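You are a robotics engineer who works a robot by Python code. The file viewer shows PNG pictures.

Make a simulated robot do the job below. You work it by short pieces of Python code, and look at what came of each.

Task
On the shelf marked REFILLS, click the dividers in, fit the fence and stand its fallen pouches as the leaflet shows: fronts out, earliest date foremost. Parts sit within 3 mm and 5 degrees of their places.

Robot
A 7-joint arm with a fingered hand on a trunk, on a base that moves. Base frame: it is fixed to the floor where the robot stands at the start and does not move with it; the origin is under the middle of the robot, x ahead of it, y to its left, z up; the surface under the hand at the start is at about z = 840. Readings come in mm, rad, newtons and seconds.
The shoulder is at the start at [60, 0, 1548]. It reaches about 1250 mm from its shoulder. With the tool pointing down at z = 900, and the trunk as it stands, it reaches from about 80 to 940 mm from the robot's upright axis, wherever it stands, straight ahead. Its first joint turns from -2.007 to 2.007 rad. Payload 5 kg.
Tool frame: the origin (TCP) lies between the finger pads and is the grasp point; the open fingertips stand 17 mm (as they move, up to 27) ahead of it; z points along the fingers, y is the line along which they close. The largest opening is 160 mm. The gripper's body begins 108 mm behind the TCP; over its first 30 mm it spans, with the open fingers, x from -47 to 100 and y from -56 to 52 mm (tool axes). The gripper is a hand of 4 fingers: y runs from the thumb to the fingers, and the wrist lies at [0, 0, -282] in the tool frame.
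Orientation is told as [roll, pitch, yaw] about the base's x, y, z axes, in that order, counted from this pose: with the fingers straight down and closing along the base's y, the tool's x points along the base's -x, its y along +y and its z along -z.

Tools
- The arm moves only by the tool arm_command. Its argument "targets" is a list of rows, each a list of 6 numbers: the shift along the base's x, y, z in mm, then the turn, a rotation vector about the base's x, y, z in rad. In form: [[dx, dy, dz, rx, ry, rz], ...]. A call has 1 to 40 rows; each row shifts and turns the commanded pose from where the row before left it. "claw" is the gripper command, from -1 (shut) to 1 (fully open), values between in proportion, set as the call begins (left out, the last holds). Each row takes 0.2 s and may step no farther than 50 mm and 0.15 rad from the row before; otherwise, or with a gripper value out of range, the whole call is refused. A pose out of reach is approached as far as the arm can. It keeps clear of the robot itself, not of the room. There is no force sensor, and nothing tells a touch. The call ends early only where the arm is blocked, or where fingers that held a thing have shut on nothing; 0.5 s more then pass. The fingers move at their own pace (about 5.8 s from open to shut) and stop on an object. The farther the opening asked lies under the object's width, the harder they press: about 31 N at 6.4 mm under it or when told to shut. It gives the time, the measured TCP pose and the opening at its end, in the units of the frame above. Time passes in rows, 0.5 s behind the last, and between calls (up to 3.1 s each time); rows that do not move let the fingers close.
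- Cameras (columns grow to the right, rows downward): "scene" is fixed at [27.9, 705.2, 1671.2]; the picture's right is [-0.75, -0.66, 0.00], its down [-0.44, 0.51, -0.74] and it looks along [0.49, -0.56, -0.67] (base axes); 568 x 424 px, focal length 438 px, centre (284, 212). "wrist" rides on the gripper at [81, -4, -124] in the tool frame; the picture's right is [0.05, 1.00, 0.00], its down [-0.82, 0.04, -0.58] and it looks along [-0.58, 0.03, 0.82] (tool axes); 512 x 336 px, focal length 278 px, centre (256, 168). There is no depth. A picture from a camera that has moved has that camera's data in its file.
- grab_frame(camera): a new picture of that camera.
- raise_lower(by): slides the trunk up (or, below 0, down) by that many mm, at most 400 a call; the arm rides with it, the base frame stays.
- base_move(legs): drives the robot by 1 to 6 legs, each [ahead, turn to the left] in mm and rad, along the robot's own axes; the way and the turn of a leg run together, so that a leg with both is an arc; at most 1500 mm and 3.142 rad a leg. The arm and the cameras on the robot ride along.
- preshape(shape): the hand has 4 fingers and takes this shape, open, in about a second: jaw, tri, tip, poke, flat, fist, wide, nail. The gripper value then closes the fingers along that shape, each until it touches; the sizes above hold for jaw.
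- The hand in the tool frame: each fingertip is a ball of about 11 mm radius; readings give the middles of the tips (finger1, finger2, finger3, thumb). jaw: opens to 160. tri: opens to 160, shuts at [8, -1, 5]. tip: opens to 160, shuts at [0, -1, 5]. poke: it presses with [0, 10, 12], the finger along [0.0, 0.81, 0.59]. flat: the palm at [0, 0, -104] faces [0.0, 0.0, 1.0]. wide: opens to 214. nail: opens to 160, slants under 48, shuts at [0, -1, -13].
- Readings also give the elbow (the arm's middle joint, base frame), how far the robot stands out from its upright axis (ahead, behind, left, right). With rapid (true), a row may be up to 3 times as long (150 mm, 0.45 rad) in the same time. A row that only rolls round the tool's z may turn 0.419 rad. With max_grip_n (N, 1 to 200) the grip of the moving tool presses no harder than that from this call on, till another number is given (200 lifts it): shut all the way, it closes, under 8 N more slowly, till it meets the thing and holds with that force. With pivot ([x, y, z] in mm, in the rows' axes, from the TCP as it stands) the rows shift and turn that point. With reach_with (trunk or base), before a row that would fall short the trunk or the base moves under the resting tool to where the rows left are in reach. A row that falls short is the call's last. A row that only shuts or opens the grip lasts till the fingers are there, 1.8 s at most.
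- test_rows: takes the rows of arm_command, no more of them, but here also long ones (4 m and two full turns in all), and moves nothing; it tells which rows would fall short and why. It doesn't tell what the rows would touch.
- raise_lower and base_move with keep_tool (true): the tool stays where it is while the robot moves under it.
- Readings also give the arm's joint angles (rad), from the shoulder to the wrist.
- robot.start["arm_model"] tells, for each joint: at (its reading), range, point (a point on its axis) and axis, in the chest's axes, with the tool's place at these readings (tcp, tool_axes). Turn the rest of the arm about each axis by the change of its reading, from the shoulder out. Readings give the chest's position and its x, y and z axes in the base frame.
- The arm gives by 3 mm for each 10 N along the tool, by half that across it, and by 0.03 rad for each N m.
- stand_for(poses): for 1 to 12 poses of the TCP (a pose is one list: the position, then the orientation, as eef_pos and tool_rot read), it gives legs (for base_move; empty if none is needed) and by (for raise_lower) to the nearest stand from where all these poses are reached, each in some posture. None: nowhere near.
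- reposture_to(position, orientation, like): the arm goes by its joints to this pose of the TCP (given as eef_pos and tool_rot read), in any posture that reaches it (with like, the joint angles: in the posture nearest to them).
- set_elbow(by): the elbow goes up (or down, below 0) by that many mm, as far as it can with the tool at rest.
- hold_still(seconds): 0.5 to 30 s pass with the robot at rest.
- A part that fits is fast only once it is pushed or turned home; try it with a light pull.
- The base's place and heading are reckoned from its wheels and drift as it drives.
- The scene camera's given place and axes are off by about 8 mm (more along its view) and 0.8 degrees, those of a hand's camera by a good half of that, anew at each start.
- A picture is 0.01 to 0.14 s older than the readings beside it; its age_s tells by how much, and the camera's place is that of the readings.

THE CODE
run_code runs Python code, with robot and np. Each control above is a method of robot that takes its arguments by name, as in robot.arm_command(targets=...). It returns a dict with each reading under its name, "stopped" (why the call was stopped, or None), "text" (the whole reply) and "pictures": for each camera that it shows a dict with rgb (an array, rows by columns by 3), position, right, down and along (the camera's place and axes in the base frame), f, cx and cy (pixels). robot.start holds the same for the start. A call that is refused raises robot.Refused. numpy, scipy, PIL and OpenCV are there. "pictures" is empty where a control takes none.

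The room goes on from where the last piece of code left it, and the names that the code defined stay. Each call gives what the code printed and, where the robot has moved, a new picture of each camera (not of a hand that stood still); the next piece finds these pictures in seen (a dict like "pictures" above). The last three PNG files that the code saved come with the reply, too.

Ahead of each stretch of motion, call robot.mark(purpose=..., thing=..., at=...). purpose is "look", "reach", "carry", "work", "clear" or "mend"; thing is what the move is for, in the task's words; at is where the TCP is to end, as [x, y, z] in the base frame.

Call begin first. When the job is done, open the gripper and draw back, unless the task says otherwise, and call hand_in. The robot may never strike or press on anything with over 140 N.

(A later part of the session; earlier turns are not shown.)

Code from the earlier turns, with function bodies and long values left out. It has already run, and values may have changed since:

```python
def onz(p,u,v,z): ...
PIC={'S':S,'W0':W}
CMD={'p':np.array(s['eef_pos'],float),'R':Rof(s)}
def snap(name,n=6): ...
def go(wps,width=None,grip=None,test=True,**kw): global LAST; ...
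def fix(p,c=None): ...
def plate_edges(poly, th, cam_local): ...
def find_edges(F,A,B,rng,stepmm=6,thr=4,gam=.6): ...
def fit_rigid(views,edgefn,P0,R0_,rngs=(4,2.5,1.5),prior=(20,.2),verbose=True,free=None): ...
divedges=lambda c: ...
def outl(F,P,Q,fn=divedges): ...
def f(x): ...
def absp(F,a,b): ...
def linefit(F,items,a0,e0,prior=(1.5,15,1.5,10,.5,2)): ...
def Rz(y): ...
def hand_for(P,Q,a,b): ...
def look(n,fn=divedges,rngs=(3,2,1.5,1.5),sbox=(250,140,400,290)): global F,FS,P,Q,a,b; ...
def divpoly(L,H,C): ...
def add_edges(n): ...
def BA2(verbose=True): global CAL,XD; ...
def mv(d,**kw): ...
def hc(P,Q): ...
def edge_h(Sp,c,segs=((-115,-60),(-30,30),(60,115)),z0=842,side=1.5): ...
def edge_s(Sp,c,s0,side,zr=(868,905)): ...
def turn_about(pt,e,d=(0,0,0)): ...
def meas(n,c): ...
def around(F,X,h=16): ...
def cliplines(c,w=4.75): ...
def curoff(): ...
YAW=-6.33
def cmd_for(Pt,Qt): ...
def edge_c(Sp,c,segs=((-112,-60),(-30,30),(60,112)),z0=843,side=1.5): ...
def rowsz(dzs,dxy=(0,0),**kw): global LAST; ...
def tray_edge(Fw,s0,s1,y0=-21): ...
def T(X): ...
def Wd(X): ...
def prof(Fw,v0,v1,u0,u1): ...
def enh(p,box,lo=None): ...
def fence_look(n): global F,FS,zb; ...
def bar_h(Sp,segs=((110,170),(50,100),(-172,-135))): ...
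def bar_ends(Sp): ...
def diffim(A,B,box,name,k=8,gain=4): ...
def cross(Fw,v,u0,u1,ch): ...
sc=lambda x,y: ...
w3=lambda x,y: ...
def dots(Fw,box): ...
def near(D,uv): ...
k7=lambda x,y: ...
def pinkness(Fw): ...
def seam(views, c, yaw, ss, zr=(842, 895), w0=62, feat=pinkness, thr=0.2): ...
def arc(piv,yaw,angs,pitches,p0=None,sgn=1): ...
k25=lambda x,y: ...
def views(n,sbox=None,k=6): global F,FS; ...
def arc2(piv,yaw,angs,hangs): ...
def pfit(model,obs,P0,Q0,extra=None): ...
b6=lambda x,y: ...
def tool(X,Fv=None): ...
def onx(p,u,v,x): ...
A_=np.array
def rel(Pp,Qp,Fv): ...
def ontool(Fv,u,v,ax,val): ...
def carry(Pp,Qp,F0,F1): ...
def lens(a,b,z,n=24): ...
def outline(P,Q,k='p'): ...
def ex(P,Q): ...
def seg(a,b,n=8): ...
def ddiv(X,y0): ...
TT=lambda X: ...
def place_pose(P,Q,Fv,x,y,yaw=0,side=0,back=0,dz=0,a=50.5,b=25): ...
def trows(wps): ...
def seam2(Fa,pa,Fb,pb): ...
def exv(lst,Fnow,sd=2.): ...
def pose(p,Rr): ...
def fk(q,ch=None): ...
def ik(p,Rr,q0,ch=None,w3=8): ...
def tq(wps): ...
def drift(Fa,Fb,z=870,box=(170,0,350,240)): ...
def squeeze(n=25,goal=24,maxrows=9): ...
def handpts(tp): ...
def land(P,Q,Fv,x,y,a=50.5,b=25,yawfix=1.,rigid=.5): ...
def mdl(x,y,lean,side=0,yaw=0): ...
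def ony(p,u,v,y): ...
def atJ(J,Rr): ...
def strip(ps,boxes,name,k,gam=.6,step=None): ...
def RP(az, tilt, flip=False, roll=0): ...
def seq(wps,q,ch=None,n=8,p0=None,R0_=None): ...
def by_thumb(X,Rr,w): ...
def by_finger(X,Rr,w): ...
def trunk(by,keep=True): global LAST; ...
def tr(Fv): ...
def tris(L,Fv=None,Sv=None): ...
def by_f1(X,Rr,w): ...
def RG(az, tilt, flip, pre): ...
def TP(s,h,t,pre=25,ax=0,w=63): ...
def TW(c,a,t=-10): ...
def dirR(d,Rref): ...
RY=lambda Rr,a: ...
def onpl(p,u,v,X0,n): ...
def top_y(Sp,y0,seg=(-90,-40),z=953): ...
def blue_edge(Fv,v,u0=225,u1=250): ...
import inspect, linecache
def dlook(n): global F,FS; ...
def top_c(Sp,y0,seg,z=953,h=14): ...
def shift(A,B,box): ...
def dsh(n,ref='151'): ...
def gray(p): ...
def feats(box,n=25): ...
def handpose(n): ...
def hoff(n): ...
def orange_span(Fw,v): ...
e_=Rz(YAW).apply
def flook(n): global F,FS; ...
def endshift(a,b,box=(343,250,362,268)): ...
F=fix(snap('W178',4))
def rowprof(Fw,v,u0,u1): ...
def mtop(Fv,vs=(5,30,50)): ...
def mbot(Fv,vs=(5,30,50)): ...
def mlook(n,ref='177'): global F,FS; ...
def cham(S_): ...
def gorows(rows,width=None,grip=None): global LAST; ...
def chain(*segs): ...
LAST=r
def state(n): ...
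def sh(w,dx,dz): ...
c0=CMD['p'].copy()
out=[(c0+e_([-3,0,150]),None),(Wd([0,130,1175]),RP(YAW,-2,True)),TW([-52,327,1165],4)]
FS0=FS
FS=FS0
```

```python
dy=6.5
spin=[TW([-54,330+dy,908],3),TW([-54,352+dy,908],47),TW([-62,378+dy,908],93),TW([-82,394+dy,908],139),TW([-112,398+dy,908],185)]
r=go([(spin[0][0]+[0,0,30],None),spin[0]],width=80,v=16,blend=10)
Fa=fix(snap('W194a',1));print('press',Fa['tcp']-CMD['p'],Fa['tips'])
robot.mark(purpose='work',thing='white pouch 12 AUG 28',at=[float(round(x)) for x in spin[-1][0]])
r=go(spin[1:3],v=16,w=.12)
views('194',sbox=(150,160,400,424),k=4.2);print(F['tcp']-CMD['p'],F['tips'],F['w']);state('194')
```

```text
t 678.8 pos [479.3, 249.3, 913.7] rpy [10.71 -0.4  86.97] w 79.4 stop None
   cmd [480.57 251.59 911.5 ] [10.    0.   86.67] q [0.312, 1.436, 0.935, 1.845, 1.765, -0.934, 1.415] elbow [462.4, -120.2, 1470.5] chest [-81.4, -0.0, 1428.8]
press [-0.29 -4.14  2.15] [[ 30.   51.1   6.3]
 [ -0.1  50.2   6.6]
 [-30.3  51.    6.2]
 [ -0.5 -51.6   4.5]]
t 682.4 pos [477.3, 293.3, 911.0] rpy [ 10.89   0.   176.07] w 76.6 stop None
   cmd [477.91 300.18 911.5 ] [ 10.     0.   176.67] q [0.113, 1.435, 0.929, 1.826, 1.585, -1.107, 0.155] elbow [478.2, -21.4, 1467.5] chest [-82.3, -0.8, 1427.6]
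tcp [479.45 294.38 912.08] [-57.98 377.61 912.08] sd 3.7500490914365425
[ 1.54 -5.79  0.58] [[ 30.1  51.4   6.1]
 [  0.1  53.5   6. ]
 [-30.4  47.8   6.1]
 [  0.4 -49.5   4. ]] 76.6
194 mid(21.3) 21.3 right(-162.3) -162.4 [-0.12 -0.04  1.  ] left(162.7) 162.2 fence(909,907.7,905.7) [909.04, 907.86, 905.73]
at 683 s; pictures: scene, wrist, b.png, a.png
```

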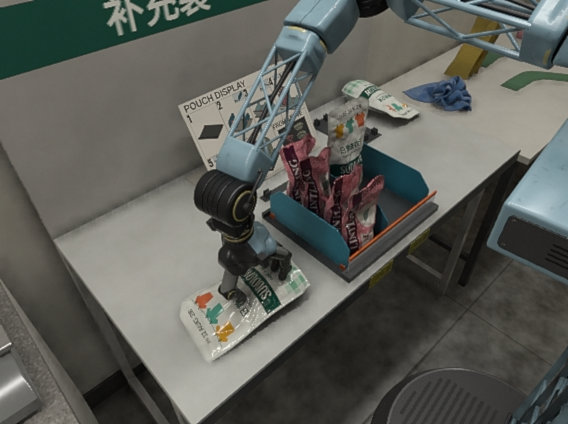

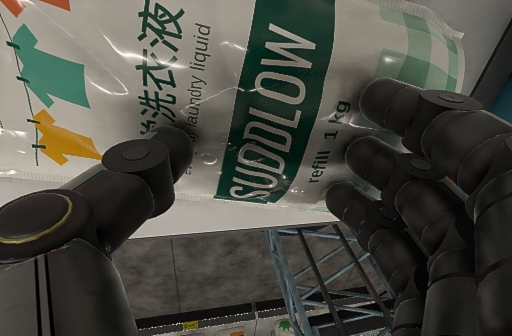

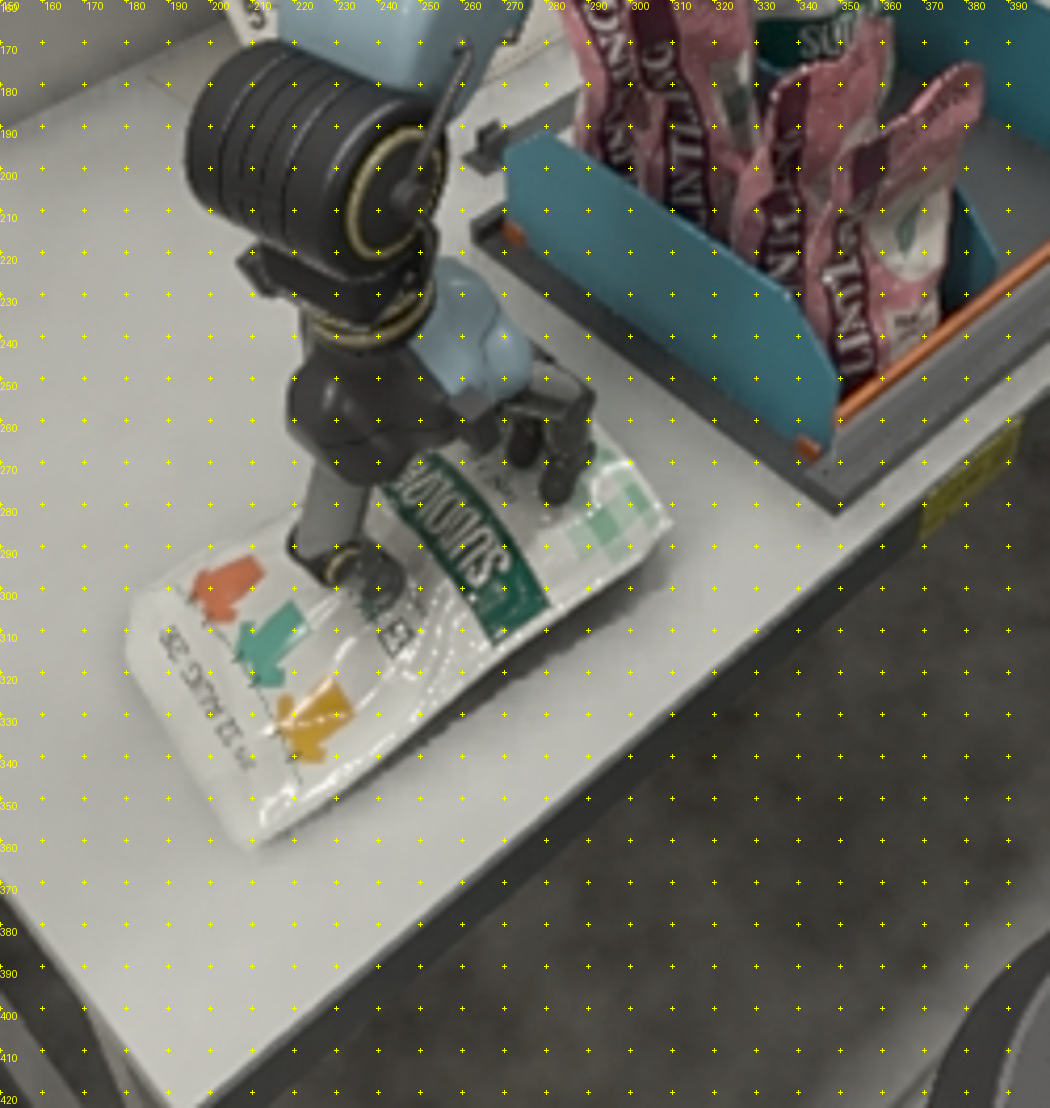

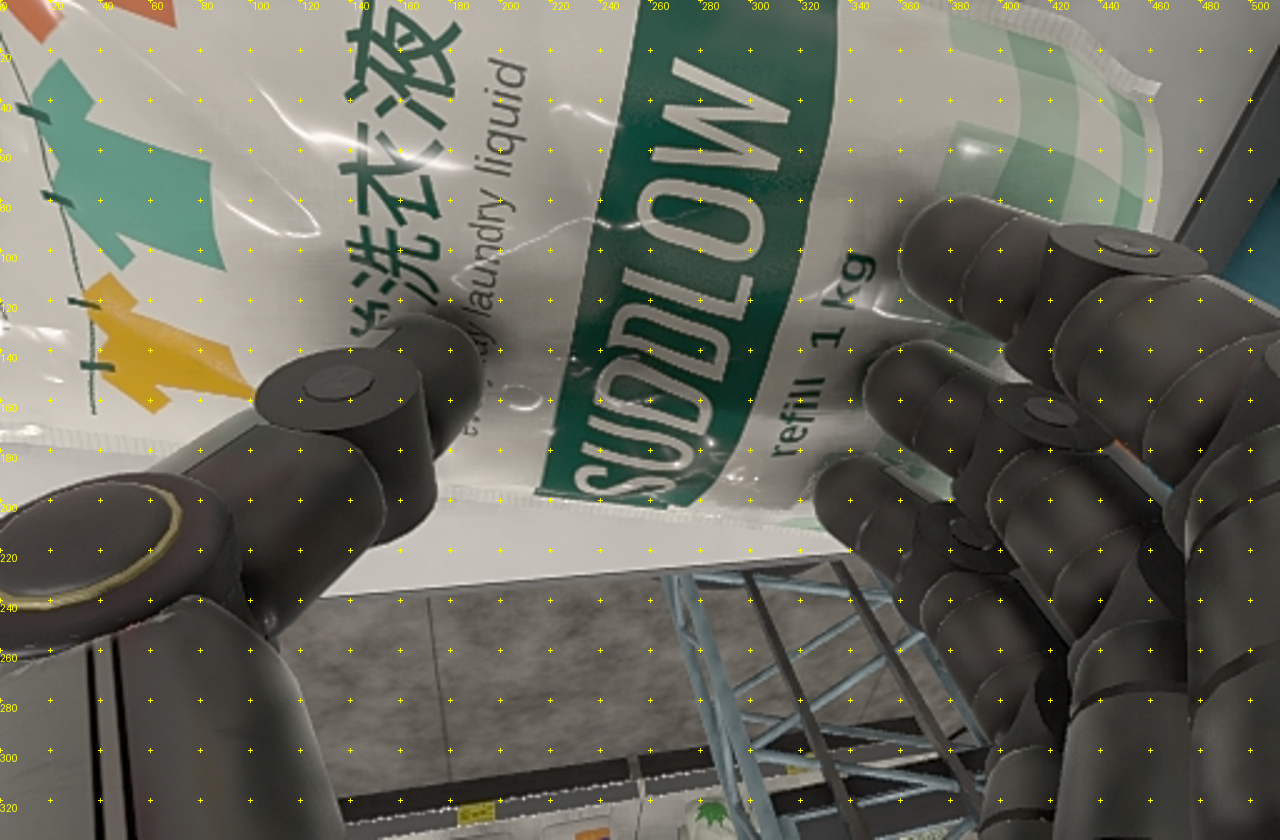

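```python
TL=T(onz(FS,211,361.5,848));CLp=T(onz(FS,180,314,850));BL=T(onz(FS,310.3,284,876));BR=T(onz(tr(F),465,34,876))
print(TL,CLp,BL,BR,'axis',np.degrees(np.arctan2(*(CLp-TL)[[1,0]]))+90,np.degrees(np.arctan2(*(BR-BL)[[1,0]]))+90,np.degrees(np.arctan2(*(TL-BL)[[1,0]]))-3.5)
r=go([TW([-82,394+dy,906],143),TW([-118,398+dy,906],192)],v=16,w=.12)
views('195',sbox=(200,200,450,424),k=4.5);print(F['tcp']-CMD['p'],F['tips'],F['w']);state('195')
```

```text
[-108.85  551.35  848.  ] [ 31.13 534.35 850.  ] [-123.88  278.69  876.  ] [  0.57 259.17 876.  ] axis 83.07596149034323 81.08463404059503 83.34391925900032
t 686.0 pos [427.0, 322.0, 910.7] rpy [ 11.34  -0.11 -84.8 ] w 77.0 stop None
   cmd [424.45 326.23 909.5 ] [ 10.     0.   -84.33] q [0.035, 1.325, 0.792, 2.084, 1.154, -0.867, -1.042] elbow [471.6, 12.9, 1519.6] chest [-80.7, -0.6, 1427.2]
tcp [427.43 322.5  910.87] [-112.77  399.82  910.87] sd 0.9185955773208078
[ 2.98 -3.73  1.37] [[ 30.1  51.4   6.1]
 [  0.   54.5   6. ]
 [-30.   49.5   6. ]
 [  0.2 -48.4   4.1]] 77.0
195 mid(21.3) 20.8 right(-162.3) -162.2 [-0.27 -0.09  0.99] left(162.7) 162.9 fence(909,907.7,905.7) [909.12, 907.9, 905.88]
at 686 s; pictures: scene, wrist, b.png, a.png
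```

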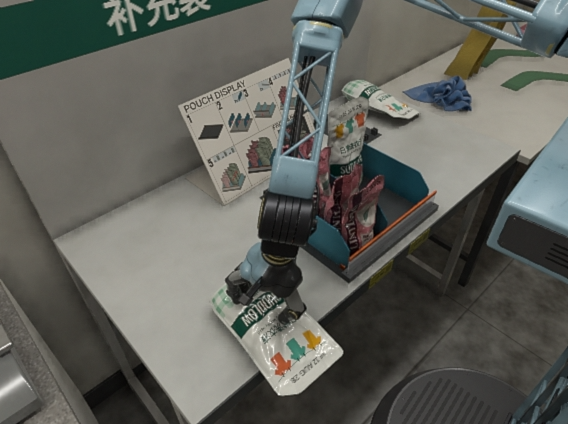

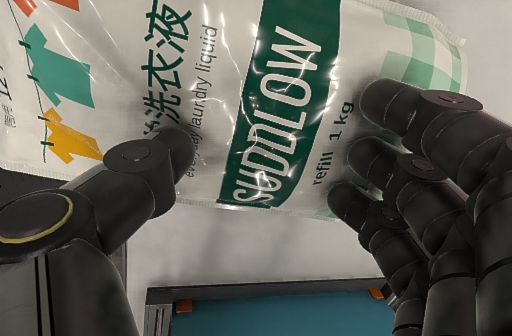

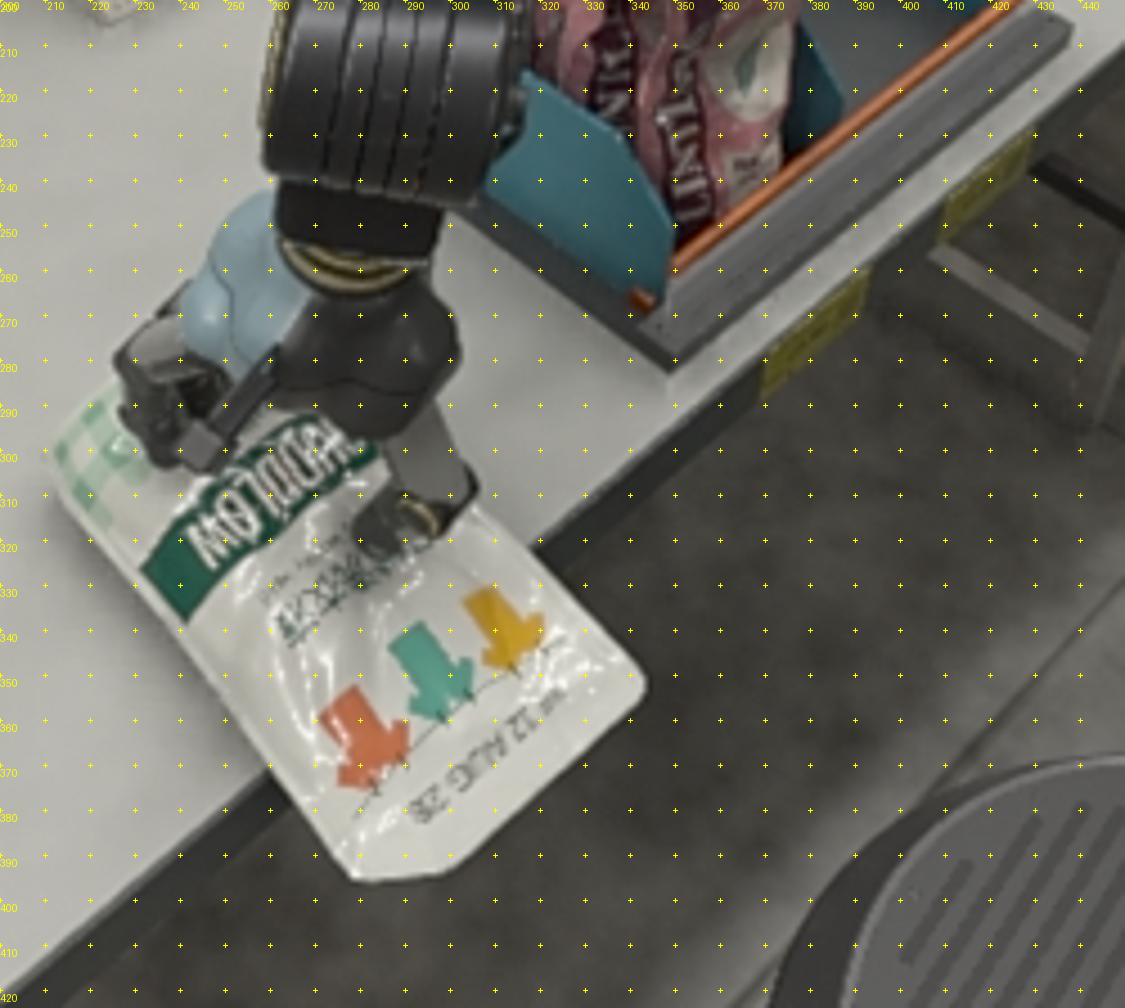

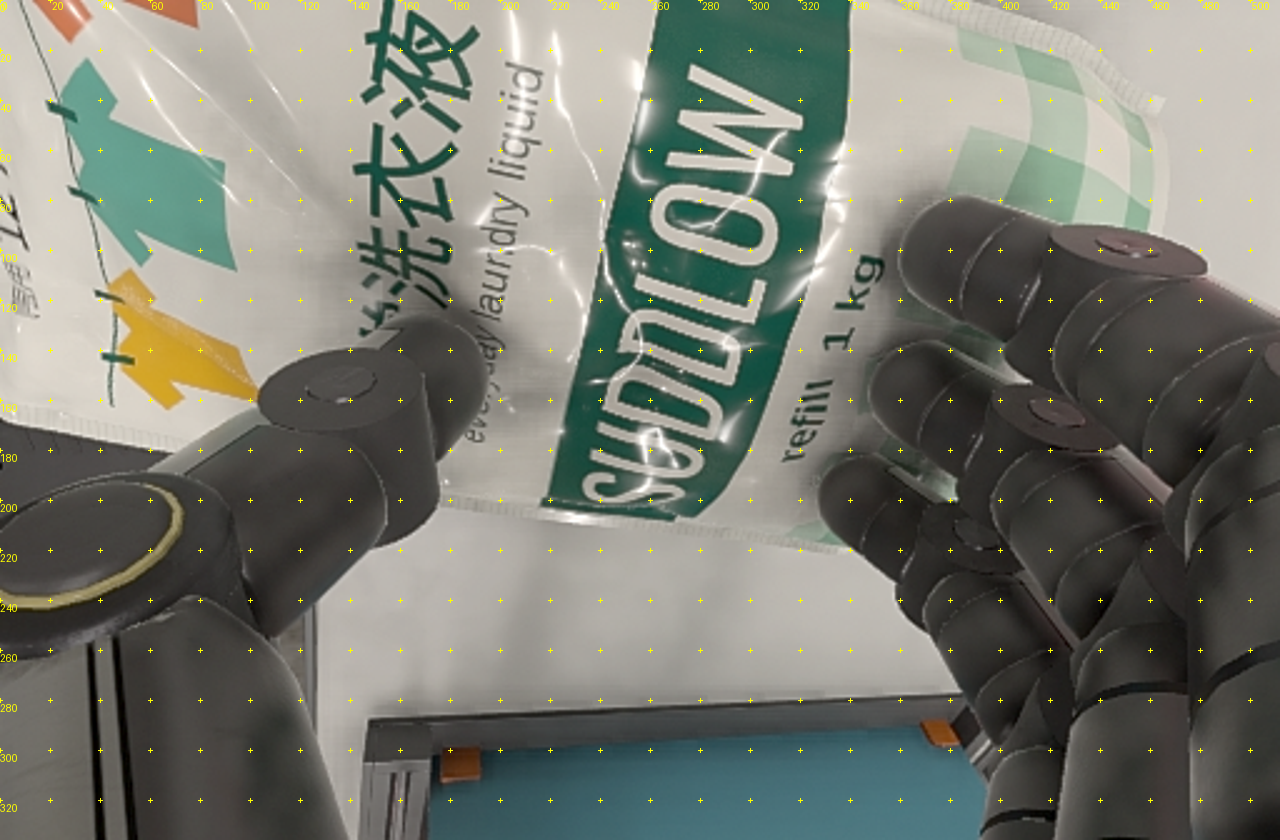

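```python
o=tris([('BR',(467,39),(209,301.5)),('gpeg1',(25,43),(298.5,359)),('gpeg2',(34,78),(304.5,353.5)),('ypeg1',(43,118),(314.3,348)),('ypeg2',(47,143),(319.5,343.5)),('gbl',(95,108),(293.5,337.5)),('gbr',(90,64),(286,343)),('redbl',(79,11),(279,352))])
for z in (855,865,875): print(z,[T(onz(FS,*uv,z)).round(0) for uv in [(344.5,353),(300,393.5),(279,395.5)]])
print('edge',[T(onz(FS,*uv,840)).round(0) for uv in [(320,321),(259,371),(202,419)]])
```

```text
BR [543.  386.8 879.7] T [ -5.  476.4 879.7] [array([-1. , -1.8]), array([ 0.1, -0.6])] tool [ 52.1 111.5  54.2]
gpeg1 [312.8 355.9 855.2] T [-230.3  420.3  855.2] [array([ 0.1, -0.5]), array([ 0.1, -0.1])] tool [  41.9 -120.7   32.2]
gpeg2 [311.6 338.1 854.2] T [-229.6  402.5  854.2] [array([ 0. , -0.2]), array([ 0. , -0.1])] tool [  24.3 -123.7   32.7]
ypeg1 [306.5 311.4 846.6] T [-231.8  375.5  846.6] [array([-0. , -0.3]), array([ 0.1, -0.1])] tool [  -1.8 -132.6   38.8]
ypeg2 [304.6 295.3 846.9] T [-231.8  359.2  846.9] [array([-0.2, -1.6]), array([ 0.2, -0.4])] tool [ -17.7 -135.7   37.9]
gbl [344.5 332.9 874.9] T [-196.4  401.   874.9] [array([-0. , -2.3]), array([ 0.3, -0.5])] tool [ 16.1 -87.9  18.8]
gbr [346.7 354.8 877.9] T [-196.5  423.1  877.9] [array([ 0.1, -0.6]), array([ 0.1, -0.1])] tool [ 37.8 -83.2  16.6]
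redbl [345.6 376.6 873.9] T [-200.1  444.5  873.9] [array([ 0.8, -2.9]), array([ 0.5, -0.3])] tool [ 59.5 -83.2  20.6]
855 [array([-285.,  343.,  855.]), array([-283.,  468.,  855.]), array([-259.,  500.,  855.])]
865 [array([-289.,  348.,  865.]), array([-286.,  472.,  865.]), array([-262.,  503.,  865.])]
875 [array([-292.,  353.,  875.]), array([-290.,  475.,  875.]), array([-266.,  506.,  875.])]
edge [array([-192.,  316.,  840.]), array([-188.,  491.,  840.]), array([-188.,  630.,  840.])]
at 686 s; pictures: none, as the robot has not moved
```

```python
Rp=RP(YAW,76)
seg1=([TW([-151,398+dy,911],191,-2)],dict(v=10))
pe=TW([-151,398+dy,911],191,-2)[0]
seg2=([(pe+[0,0,40],None),(Wd([-260,408,965]),RP(YAW+3,35)),(Wd([-362,410,915]),Rp)],dict(v=24,w=.13,blend=15))
rows=chain(seg1,seg2);print(len(rows),robot.test_rows(targets=rows)['text'])
print(tq(seg1[0]+seg2[0]+[(Wd([-350,410,845]),Rp),(Wd([-218,410,858]),Rp)]))
for tl in (82,88): print(tl,tq(seg1[0]+seg2[0]+[(Wd([-350,410,835]),RP(YAW,tl)),(Wd([-218,410,858]),RP(YAW,tl))]))
q=seq([(a,b if b is not None else seg1[0][0][1]) for a,b in seg1[0]+seg2[0]]+[(Wd([-350,410,845]),Rp),(Wd([-218,410,858]),Rp)],A_(LAST['joint angles']))
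```

```text
19 every row is in reach
fingertips at the last pose, as now bent (base frame): [[202.0, 383.0, 961.0], [200.0, 354.0, 963.0], [195.0, 324.0, 958.0], [173.0, 356.0, 864.0]]
ok
82 ok
88 row 5, 6 (row 5: the arm would meet the robot's body; short by 15.0 mm and 0.035 rad; the la
[392. 330. 914.] [ 0.02  1.3   0.79  2.06  1.41 -0.78 -1.21] 0.0 elbow [ 469.   23. 1532.] wrist [ 382.  329. 1196.]
[392. 330. 954.] [ 0.    1.2   0.8   2.1   1.5  -0.74 -1.24] 0.0 elbow [ 455.   28. 1580.] wrist [ 382.  329. 1236.]
[282. 347. 965.] [-0.36  1.36  0.79  2.36  0.95 -1.48 -0.23] 0.0 elbow [ 432.  201. 1501.] wrist [ 121.  356. 1196.]
[181. 360. 915.] [-1.07  1.67  0.54  1.99  1.3  -2.01  0.3 ] 0.0 elbow [ 196.  443. 1342.] wrist [-91. 390. 983.]
[193. 359. 845.] [-1.04  1.8   0.52  1.85  1.19 -2.01  0.25] 0.0 elbow [ 203.  422. 1278.] wrist [-79. 389. 913.]
[324. 344. 858.] [-0.75  1.75  0.47  1.9   0.91 -2.01  0.08] 0.0 elbow [ 320.  345. 1302.] wrist [ 52. 374. 926.]
at 686 s; pictures: scene, wrist
```

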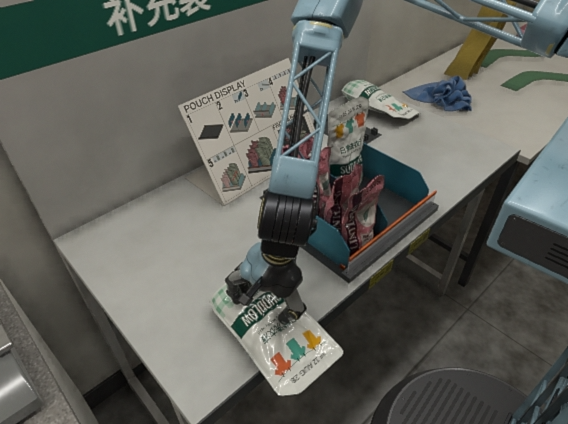

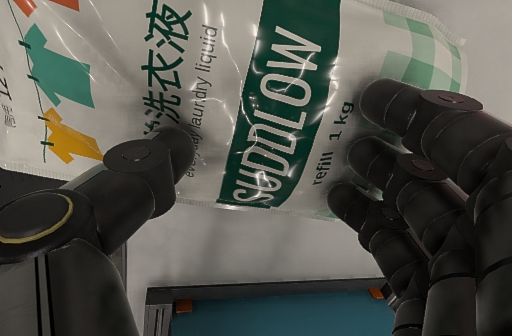

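```python
r=gorows(chain(seg1,([(pe+[0,0,32],None)],dict(v=14,ease=False))))
views('196',sbox=(200,200,450,424),k=4.5);print(F['tcp']-CMD['p'],F['tips'],F['w'])
```

```text
t 688.3 pos [388.2, 326.4, 944.2] rpy [  2.35  -0.06 -85.31] w 76.7 stop None
   cmd [391.65 329.87 946.5 ] [  2.     0.   -85.33] q [0.063, 1.271, 0.853, 2.105, 1.426, -0.82, -1.22] elbow [464.2, -0.0, 1548.4] chest [-81.0, -0.3, 1426.5]
tcp [390.21 327.38 944.07] [-150.31  400.57  944.07] sd 5.214866960827505
[-1.45 -2.49 -2.43] [[ 29.5  50.2   6.2]
 [ -0.4  41.6   5.7]
 [-30.1  49.6   5.7]
 [ -0.5 -53.    4. ]] 76.7
at 689 s; pictures: scene, wrist, b.png, a.png
```

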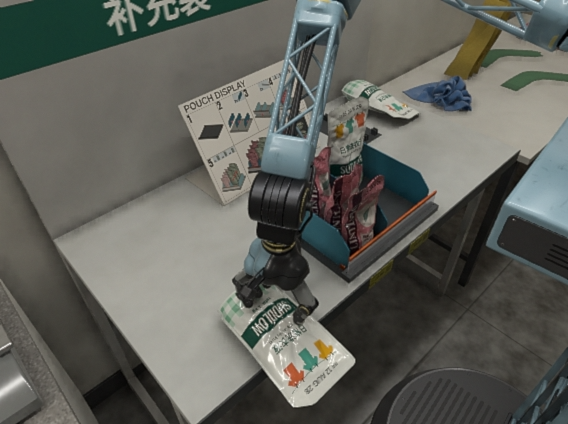

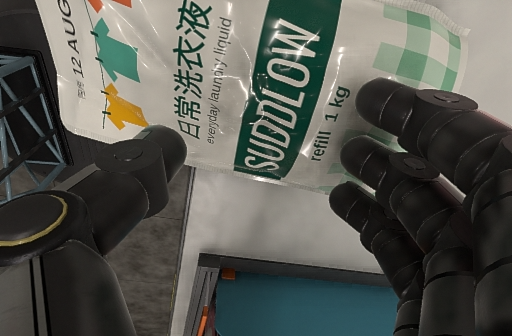

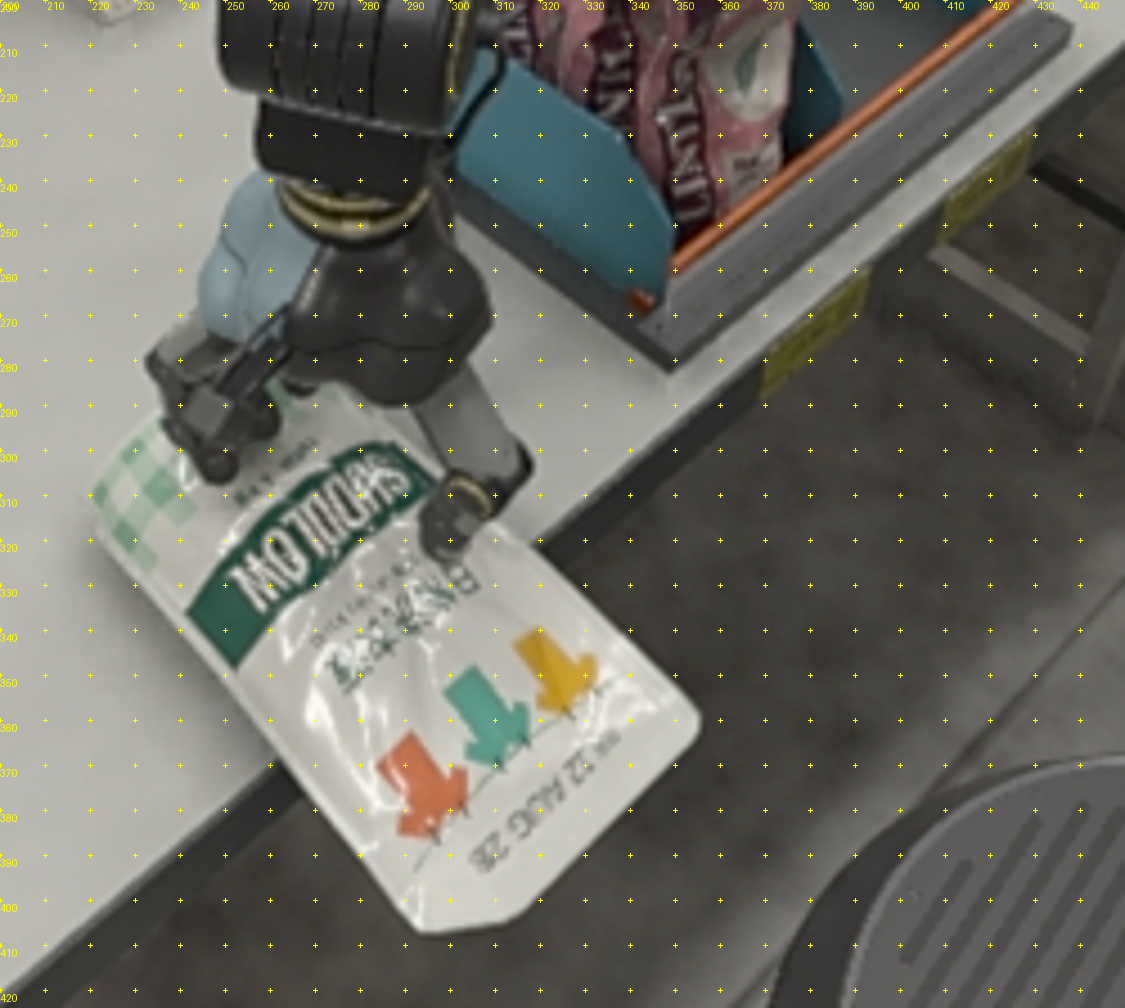

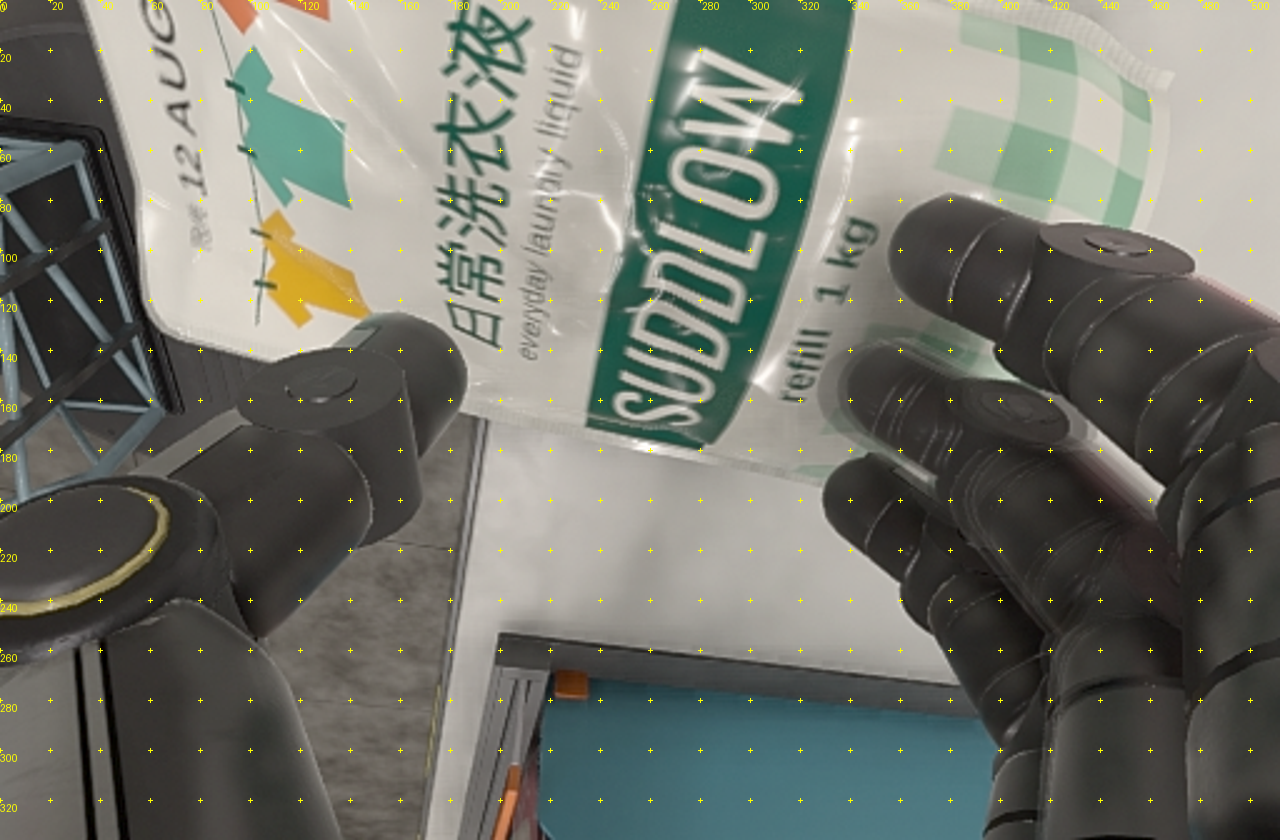

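```python
o=tris([('BR',(470,29),(218,309)),('gpeg1',(94,35),(310.5,369)),('gpeg2',(99,61),(316.5,364)),('ypeg1',(103,94),(326,357.5)),('ypeg2',(106,114),(332,352)),('gbl',(140.5,84),(305,348)),('gbr',(138,48),(298,353.5)),('redbl',(132,8),(291.5,362)),('TL',(61,131),(355.7,360)),('1',(79,71),(329,370)),('ri',(198,138),(302,325))])
for z in (835,845): print(z,[T(onz(FS,*uv,z)).round(0) for uv in [(355.7,360),(335,384),(314,404),(293,407.5)]],[T(onz(tr(F),*uv,z)).round(0) for uv in [(33,0),(53,75)]])
print('side seams',[T(onz(FS,*uv,z)).round(0) for uv,z in [((320,323),872),((338,341),858),((262,369),872),((278,389),858)]])
```

```text
BR [504.  394.  890.8] T [-44.6 479.3 890.8] [array([2.1, 1.5]), array([0.2, 0.6])] tool [ 55.2 116.   57.9]
gpeg1 [280.1 358.1 858. ] T [-263.2  419.   858. ] [array([ 0.2, -0.7]), array([ 0.2, -0.2])] tool [  38.  -111.3   81.7]
gpeg2 [278.6 340.5 854.5] T [-262.7  401.3  854.5] [array([ 0.1, -0.4]), array([ 0.1, -0.1])] tool [  20.6 -114.3   85.2]
ypeg1 [274.4 313.9 848.3] T [-263.9  374.4  848.3] [array([ 0. , -0.1]), array([ 0. , -0.1])] tool [  -5.5 -121.    91.1]
ypeg2 [272.8 295.7 846.4] T [-263.5  356.1  846.4] [array([-0. ,  0.7]), array([-0.1,  0.2])] tool [ -23.6 -124.1   92.9]
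gbl [311.6 335.9 874.2] T [-229.4  400.3  874.2] [array([ 0.3, -1.9]), array([ 0.4, -0.5])] tool [ 13.2 -81.1  66.7]
gbr [313.2 357.9 878.5] T [-230.2  422.4  878.5] [array([-0.1,  0.3]), array([-0.1,  0. ])] tool [ 35.1 -77.5  62.6]
redbl [311.8 379.1 876.8] T [-233.9  443.3  876.8] [array([ 0.2, -0.5]), array([ 0.1, -0.1])] tool [ 56.3 -77.2  64.2]
TL [228.  271.7 836. ] T [-305.4  327.4  836. ] [array([-0.1, -1.2]), array([ 0.3, -0.5])] tool [ -43.8 -171.1  101.4]
1 [256.  327.1 839.2] T [-283.7  385.5  839.2] [array([ 0.1, -1. ]), array([ 0.3, -0.3])] tool [   9.1 -138.6   99.5]
ri [349.4 299.6 876. ] T [-187.8  368.5  876. ] [array([-0. , -0.7]), array([ 0.1, -0.2])] tool [-26.  -46.3  66.3]
835 [array([-305.,  328.,  835.]), array([-311.,  398.,  835.]), array([-310.,  457.,  835.]), array([-287.,  490.,  835.])] [array([-310.,  425.,  835.]), array([-305.,  375.,  835.])]
845 [array([-308.,  333.,  845.]), array([-314.,  402.,  845.]), array([-313.,  460.,  845.]), array([-290.,  494.,  845.])] [array([-304.,  427.,  845.]), array([-300.,  380.,  845.])]
side seams [array([-209.,  336.,  872.]), array([-259.,  333.,  858.]), array([-203.,  494.,  872.]), array([-249.,  494.,  858.])]
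at 689 s; pictures: none, as the robot has not moved
```

```python
Rp=RP(YAW+1,80)
robot.mark(purpose='reach',thing='white pouch 12 AUG 28',at=[float(round(x)) for x in Wd([-224,411,857])])
O3=A_([2.5,3.3,2.5])
app=[(Wd([-255,408,965])+O3,RP(YAW+3,35)),(Wd([-345,411,915])+O3,RP(YAW+1,76)),(Wd([-338,411,846])+O3,Rp),(Wd([-305,411,844])+O3,Rp)]
print(tq(app+[(Wd([-224,411,857])+O3,Rp)]))
r=go(app,width=92,v=24,w=.13,blend=15)
views('197',sbox=(230,230,480,424),k=4.5);print(F['tcp']-CMD['p'],F['tips'],F['w'])
```

```text
ok
t 694.0 pos [240.2, 353.1, 844.3] rpy [ 80.44  -0.34 -95.34] w 90.9 stop None
   cmd [240.11 358.11 846.5 ] [ 80.    -0.   -95.33] q [-1.319, 1.693, 0.216, 1.824, 1.422, -1.677, 0.332] elbow [90.3, 476.5, 1325.1] chest [-79.8, -0.3, 1428.4]
tcp [241.26 353.14 843.21] [-301.19  409.75  843.21] sd 1.1316032361623383
[ 1.15 -4.96 -3.29] [[ 30.1  56.6   6.2]
 [  0.2  55.7   6.6]
 [-30.   56.1   5.8]
 [  0.  -59.    3.9]] 90.9
at 694 s; pictures: scene, wrist, b.png, a.png
```

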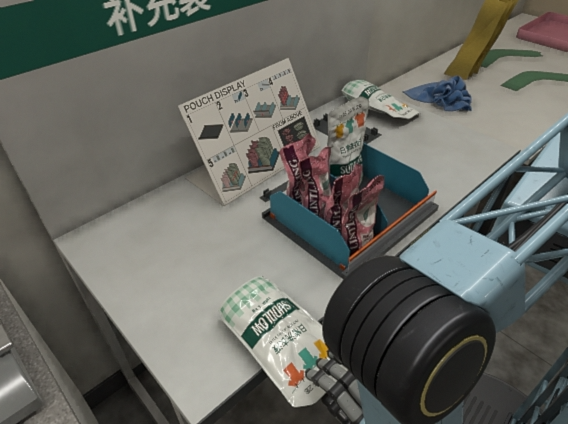

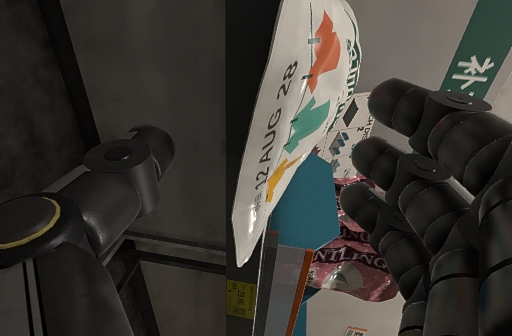

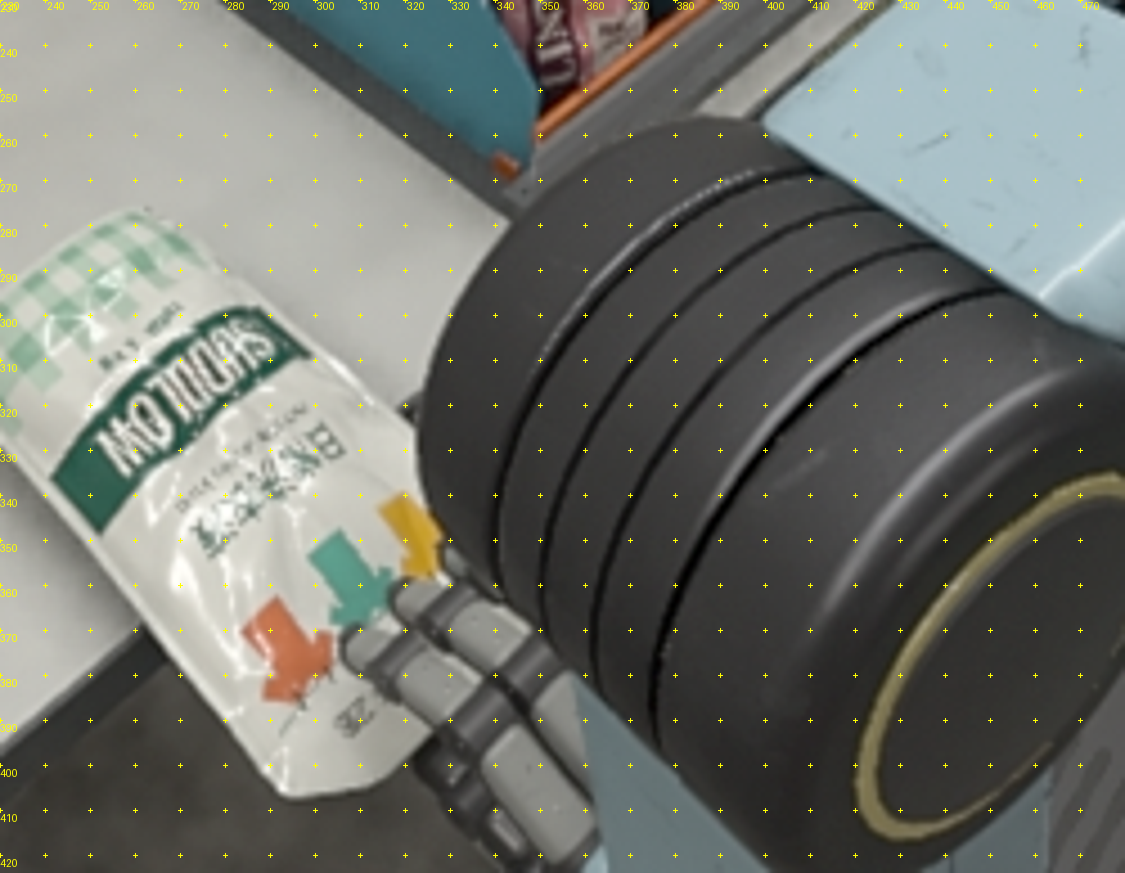

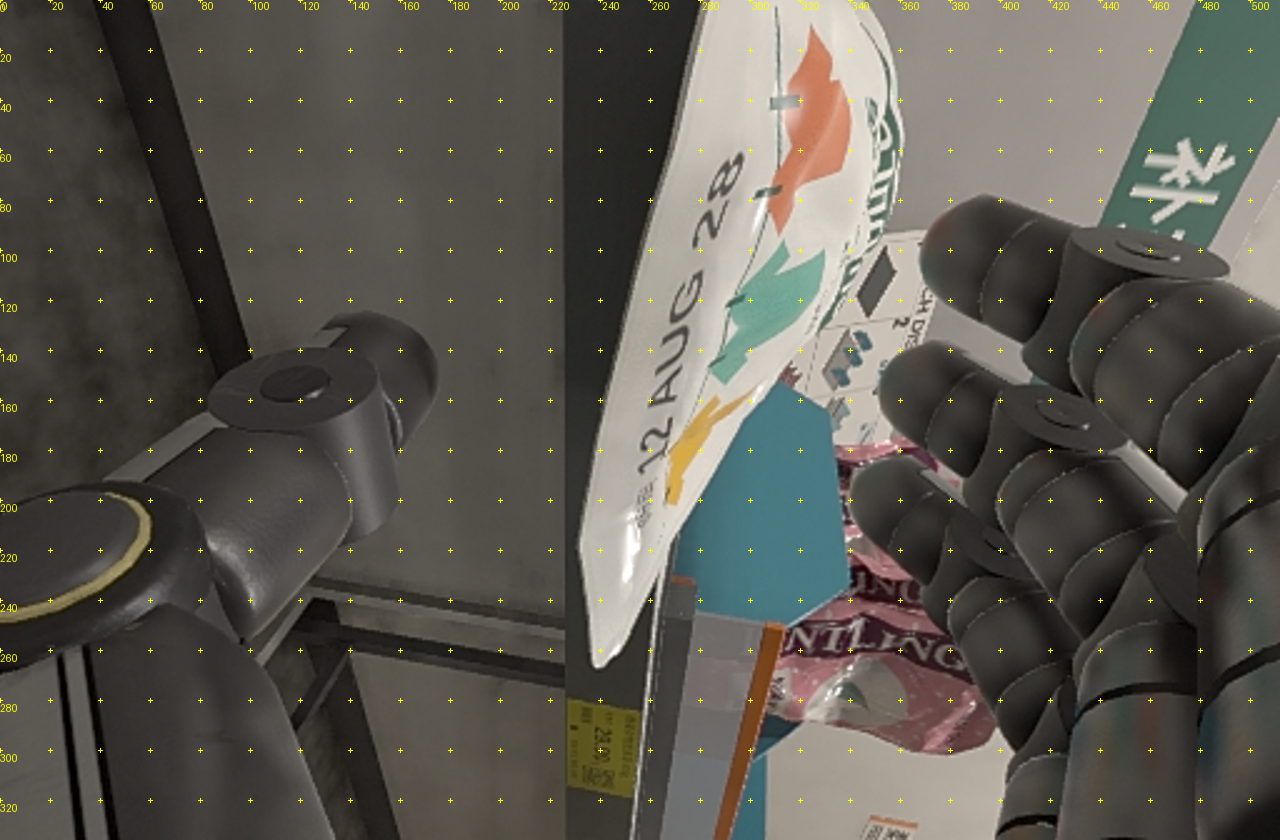

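```python
c0=CMD['p'].copy()
r=go([(c0+e_([50,1,5]),None),(c0+e_([82,2,12]),None)],width=78,v=15,blend=10)
Fa=fix(snap('W198a',1));print(T(Fa['tcp']))
w=squeeze(200,goal=16,maxrows=3)
views('198',sbox=(200,230,450,424),k=4.5);print(F['tcp']-CMD['p'],F['tips'],F['w'])
```

```text
t 696.0 pos [322.3, 346.5, 856.4] rpy [ 80.33  -0.29 -95.4 ] w 77.9 stop None
   cmd [321.83 351.05 858.5 ] [ 80.    -0.   -95.33] q [-1.234, 1.649, 0.119, 1.848, 1.323, -1.606, 0.312] elbow [137.0, 468.9, 1345.4] chest [-80.0, -0.3, 1428.3]
[-219.49  413.94  854.64]
699.3 21.2 [ 24.3  26.   19.5 -10.4]
700.1 18.2 [22.2 24.5 18.2 -9.6]
700.4 17.1 [22.2 24.5 18.2 -9.2]
tcp [324.99 347.   856.75] [-217.29  412.88  856.75] sd 3.3983155246937784
[ 3.16 -4.05 -1.75] [[ 30.1  22.2   5.9]
 [  0.4  24.5   5.5]
 [-29.7  18.2   6.1]
 [  0.   -9.2   0.3]] 17.1
at 700 s; pictures: scene, wrist, b.png, a.png
```

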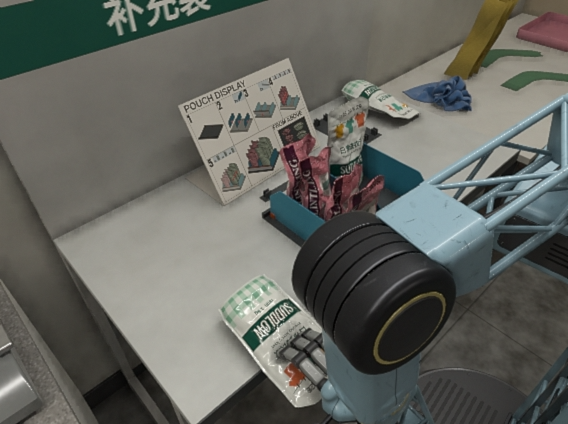

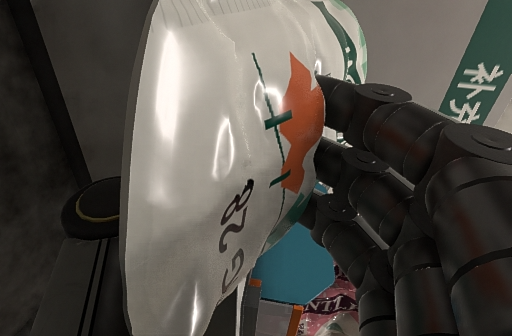

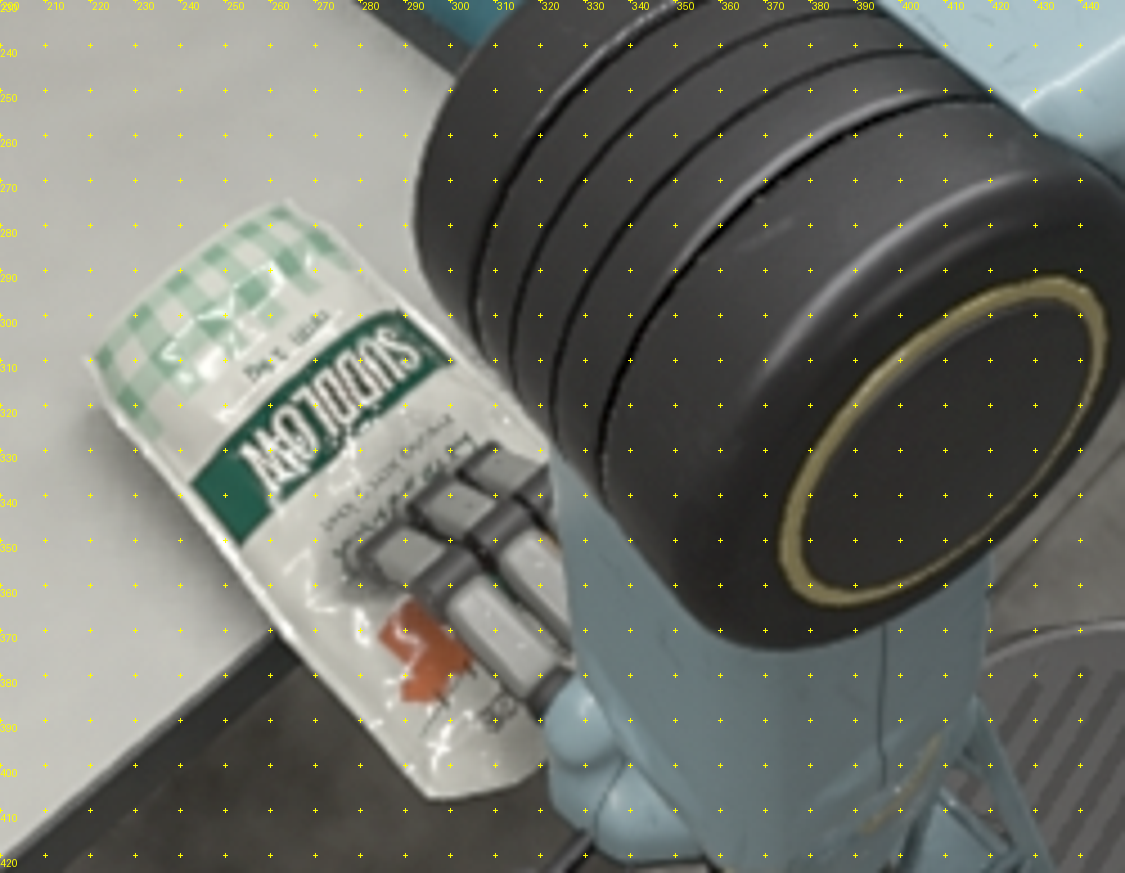

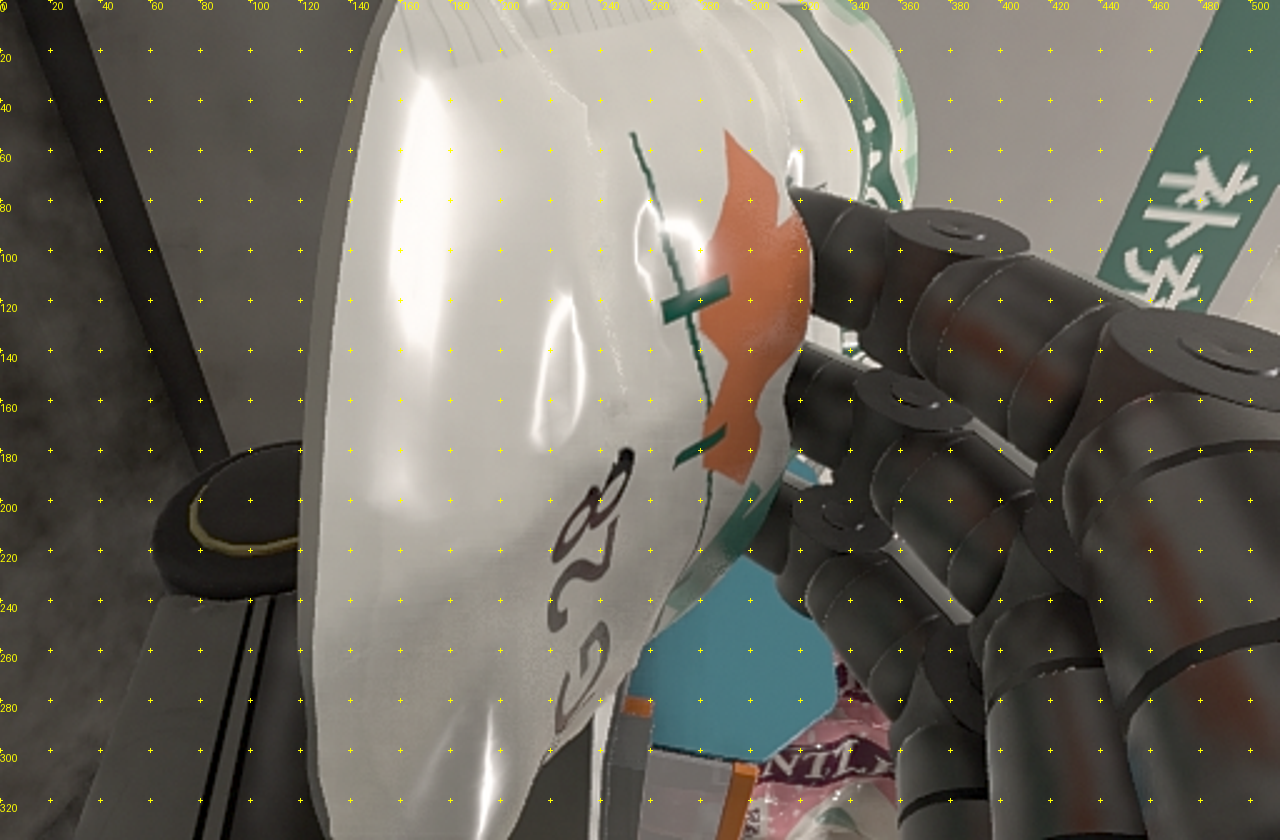

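```python
robot.mark(purpose='carry',thing='white pouch 12 AUG 28',at=[float(round(x)) for x in Wd([0,-74,1016])])
arc=[(Wd([-210,413,900])+O3,RP(YAW+1,67)),(Wd([-186,413,944])+O3,RP(YAW+1,52)),(Wd([-118,413,1002])+O3,RP(YAW,25)),(Wd([-45,413,1024])+O3,RP(YAW,1)),(Wd([-35,413,1068])+O3,RP(YAW-10,-5))]
print(tq(arc))
q=seq(arc,A_(LAST['joint angles']))
r=go(arc,v=24,w=.10,blend=20)
views('199',sbox=(150,130,400,380),k=4.2);print(F['tcp']-CMD['p'],F['tips'],F['w'])
```

```text
ok
[335. 350. 902.] [-1.17  1.43  0.12  2.06  1.22 -1.39  0.31] 0.0 elbow [ 168.  463. 1457.] wrist [  77.  374. 1013.]
[359. 347. 946.] [-1.04  1.19  0.12  2.22  1.07 -1.12  0.23] 0.0 elbow [ 220.  415. 1573.] wrist [ 138.  368. 1120.]
[ 426.  339. 1004.] [-0.72  0.88  0.12  2.21  1.1  -0.48 -0.23] 0.0 elbow [ 286.  273. 1715.] wrist [ 308.  353. 1260.]
[ 499.  331. 1026.] [-0.44  0.87  0.17  1.92  2.75 -0.38 -2.12] 0.0 elbow [ 347.  178. 1719.] wrist [ 494.  332. 1308.]
[ 509.  330. 1070.] [-0.31  0.83  0.28  1.86  2.86 -0.55 -2.1 ] 0.0 elbow [ 354.  133. 1734.] wrist [ 532.  323. 1351.]
t 705.0 pos [508.5, 325.9, 1064.9] rpy [  -4.93   -0.06 -106.  ] w 8.4 stop None
   cmd [ 508.68  330.33 1070.5 ] [  -5.      0.   -106.33] q [-0.075, 0.916, 0.59, 1.864, 2.438, -0.642, -1.777] elbow [392.7, 53.8, 1703.4] chest [-80.6, 0.8, 1426.4]
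tcp [ 507.18  328.26 1065.45] [ -34.15  414.33 1065.45] sd 3.423418521984326
[-1.51 -2.07 -5.05] [[ 30.   17.3   6.1]
 [  0.1  19.9   5.8]
 [-29.5  11.6   5.8]
 [ -0.7  -5.7   0. ]] 8.4
at 706 s; pictures: scene, wrist, b.png, a.png
```

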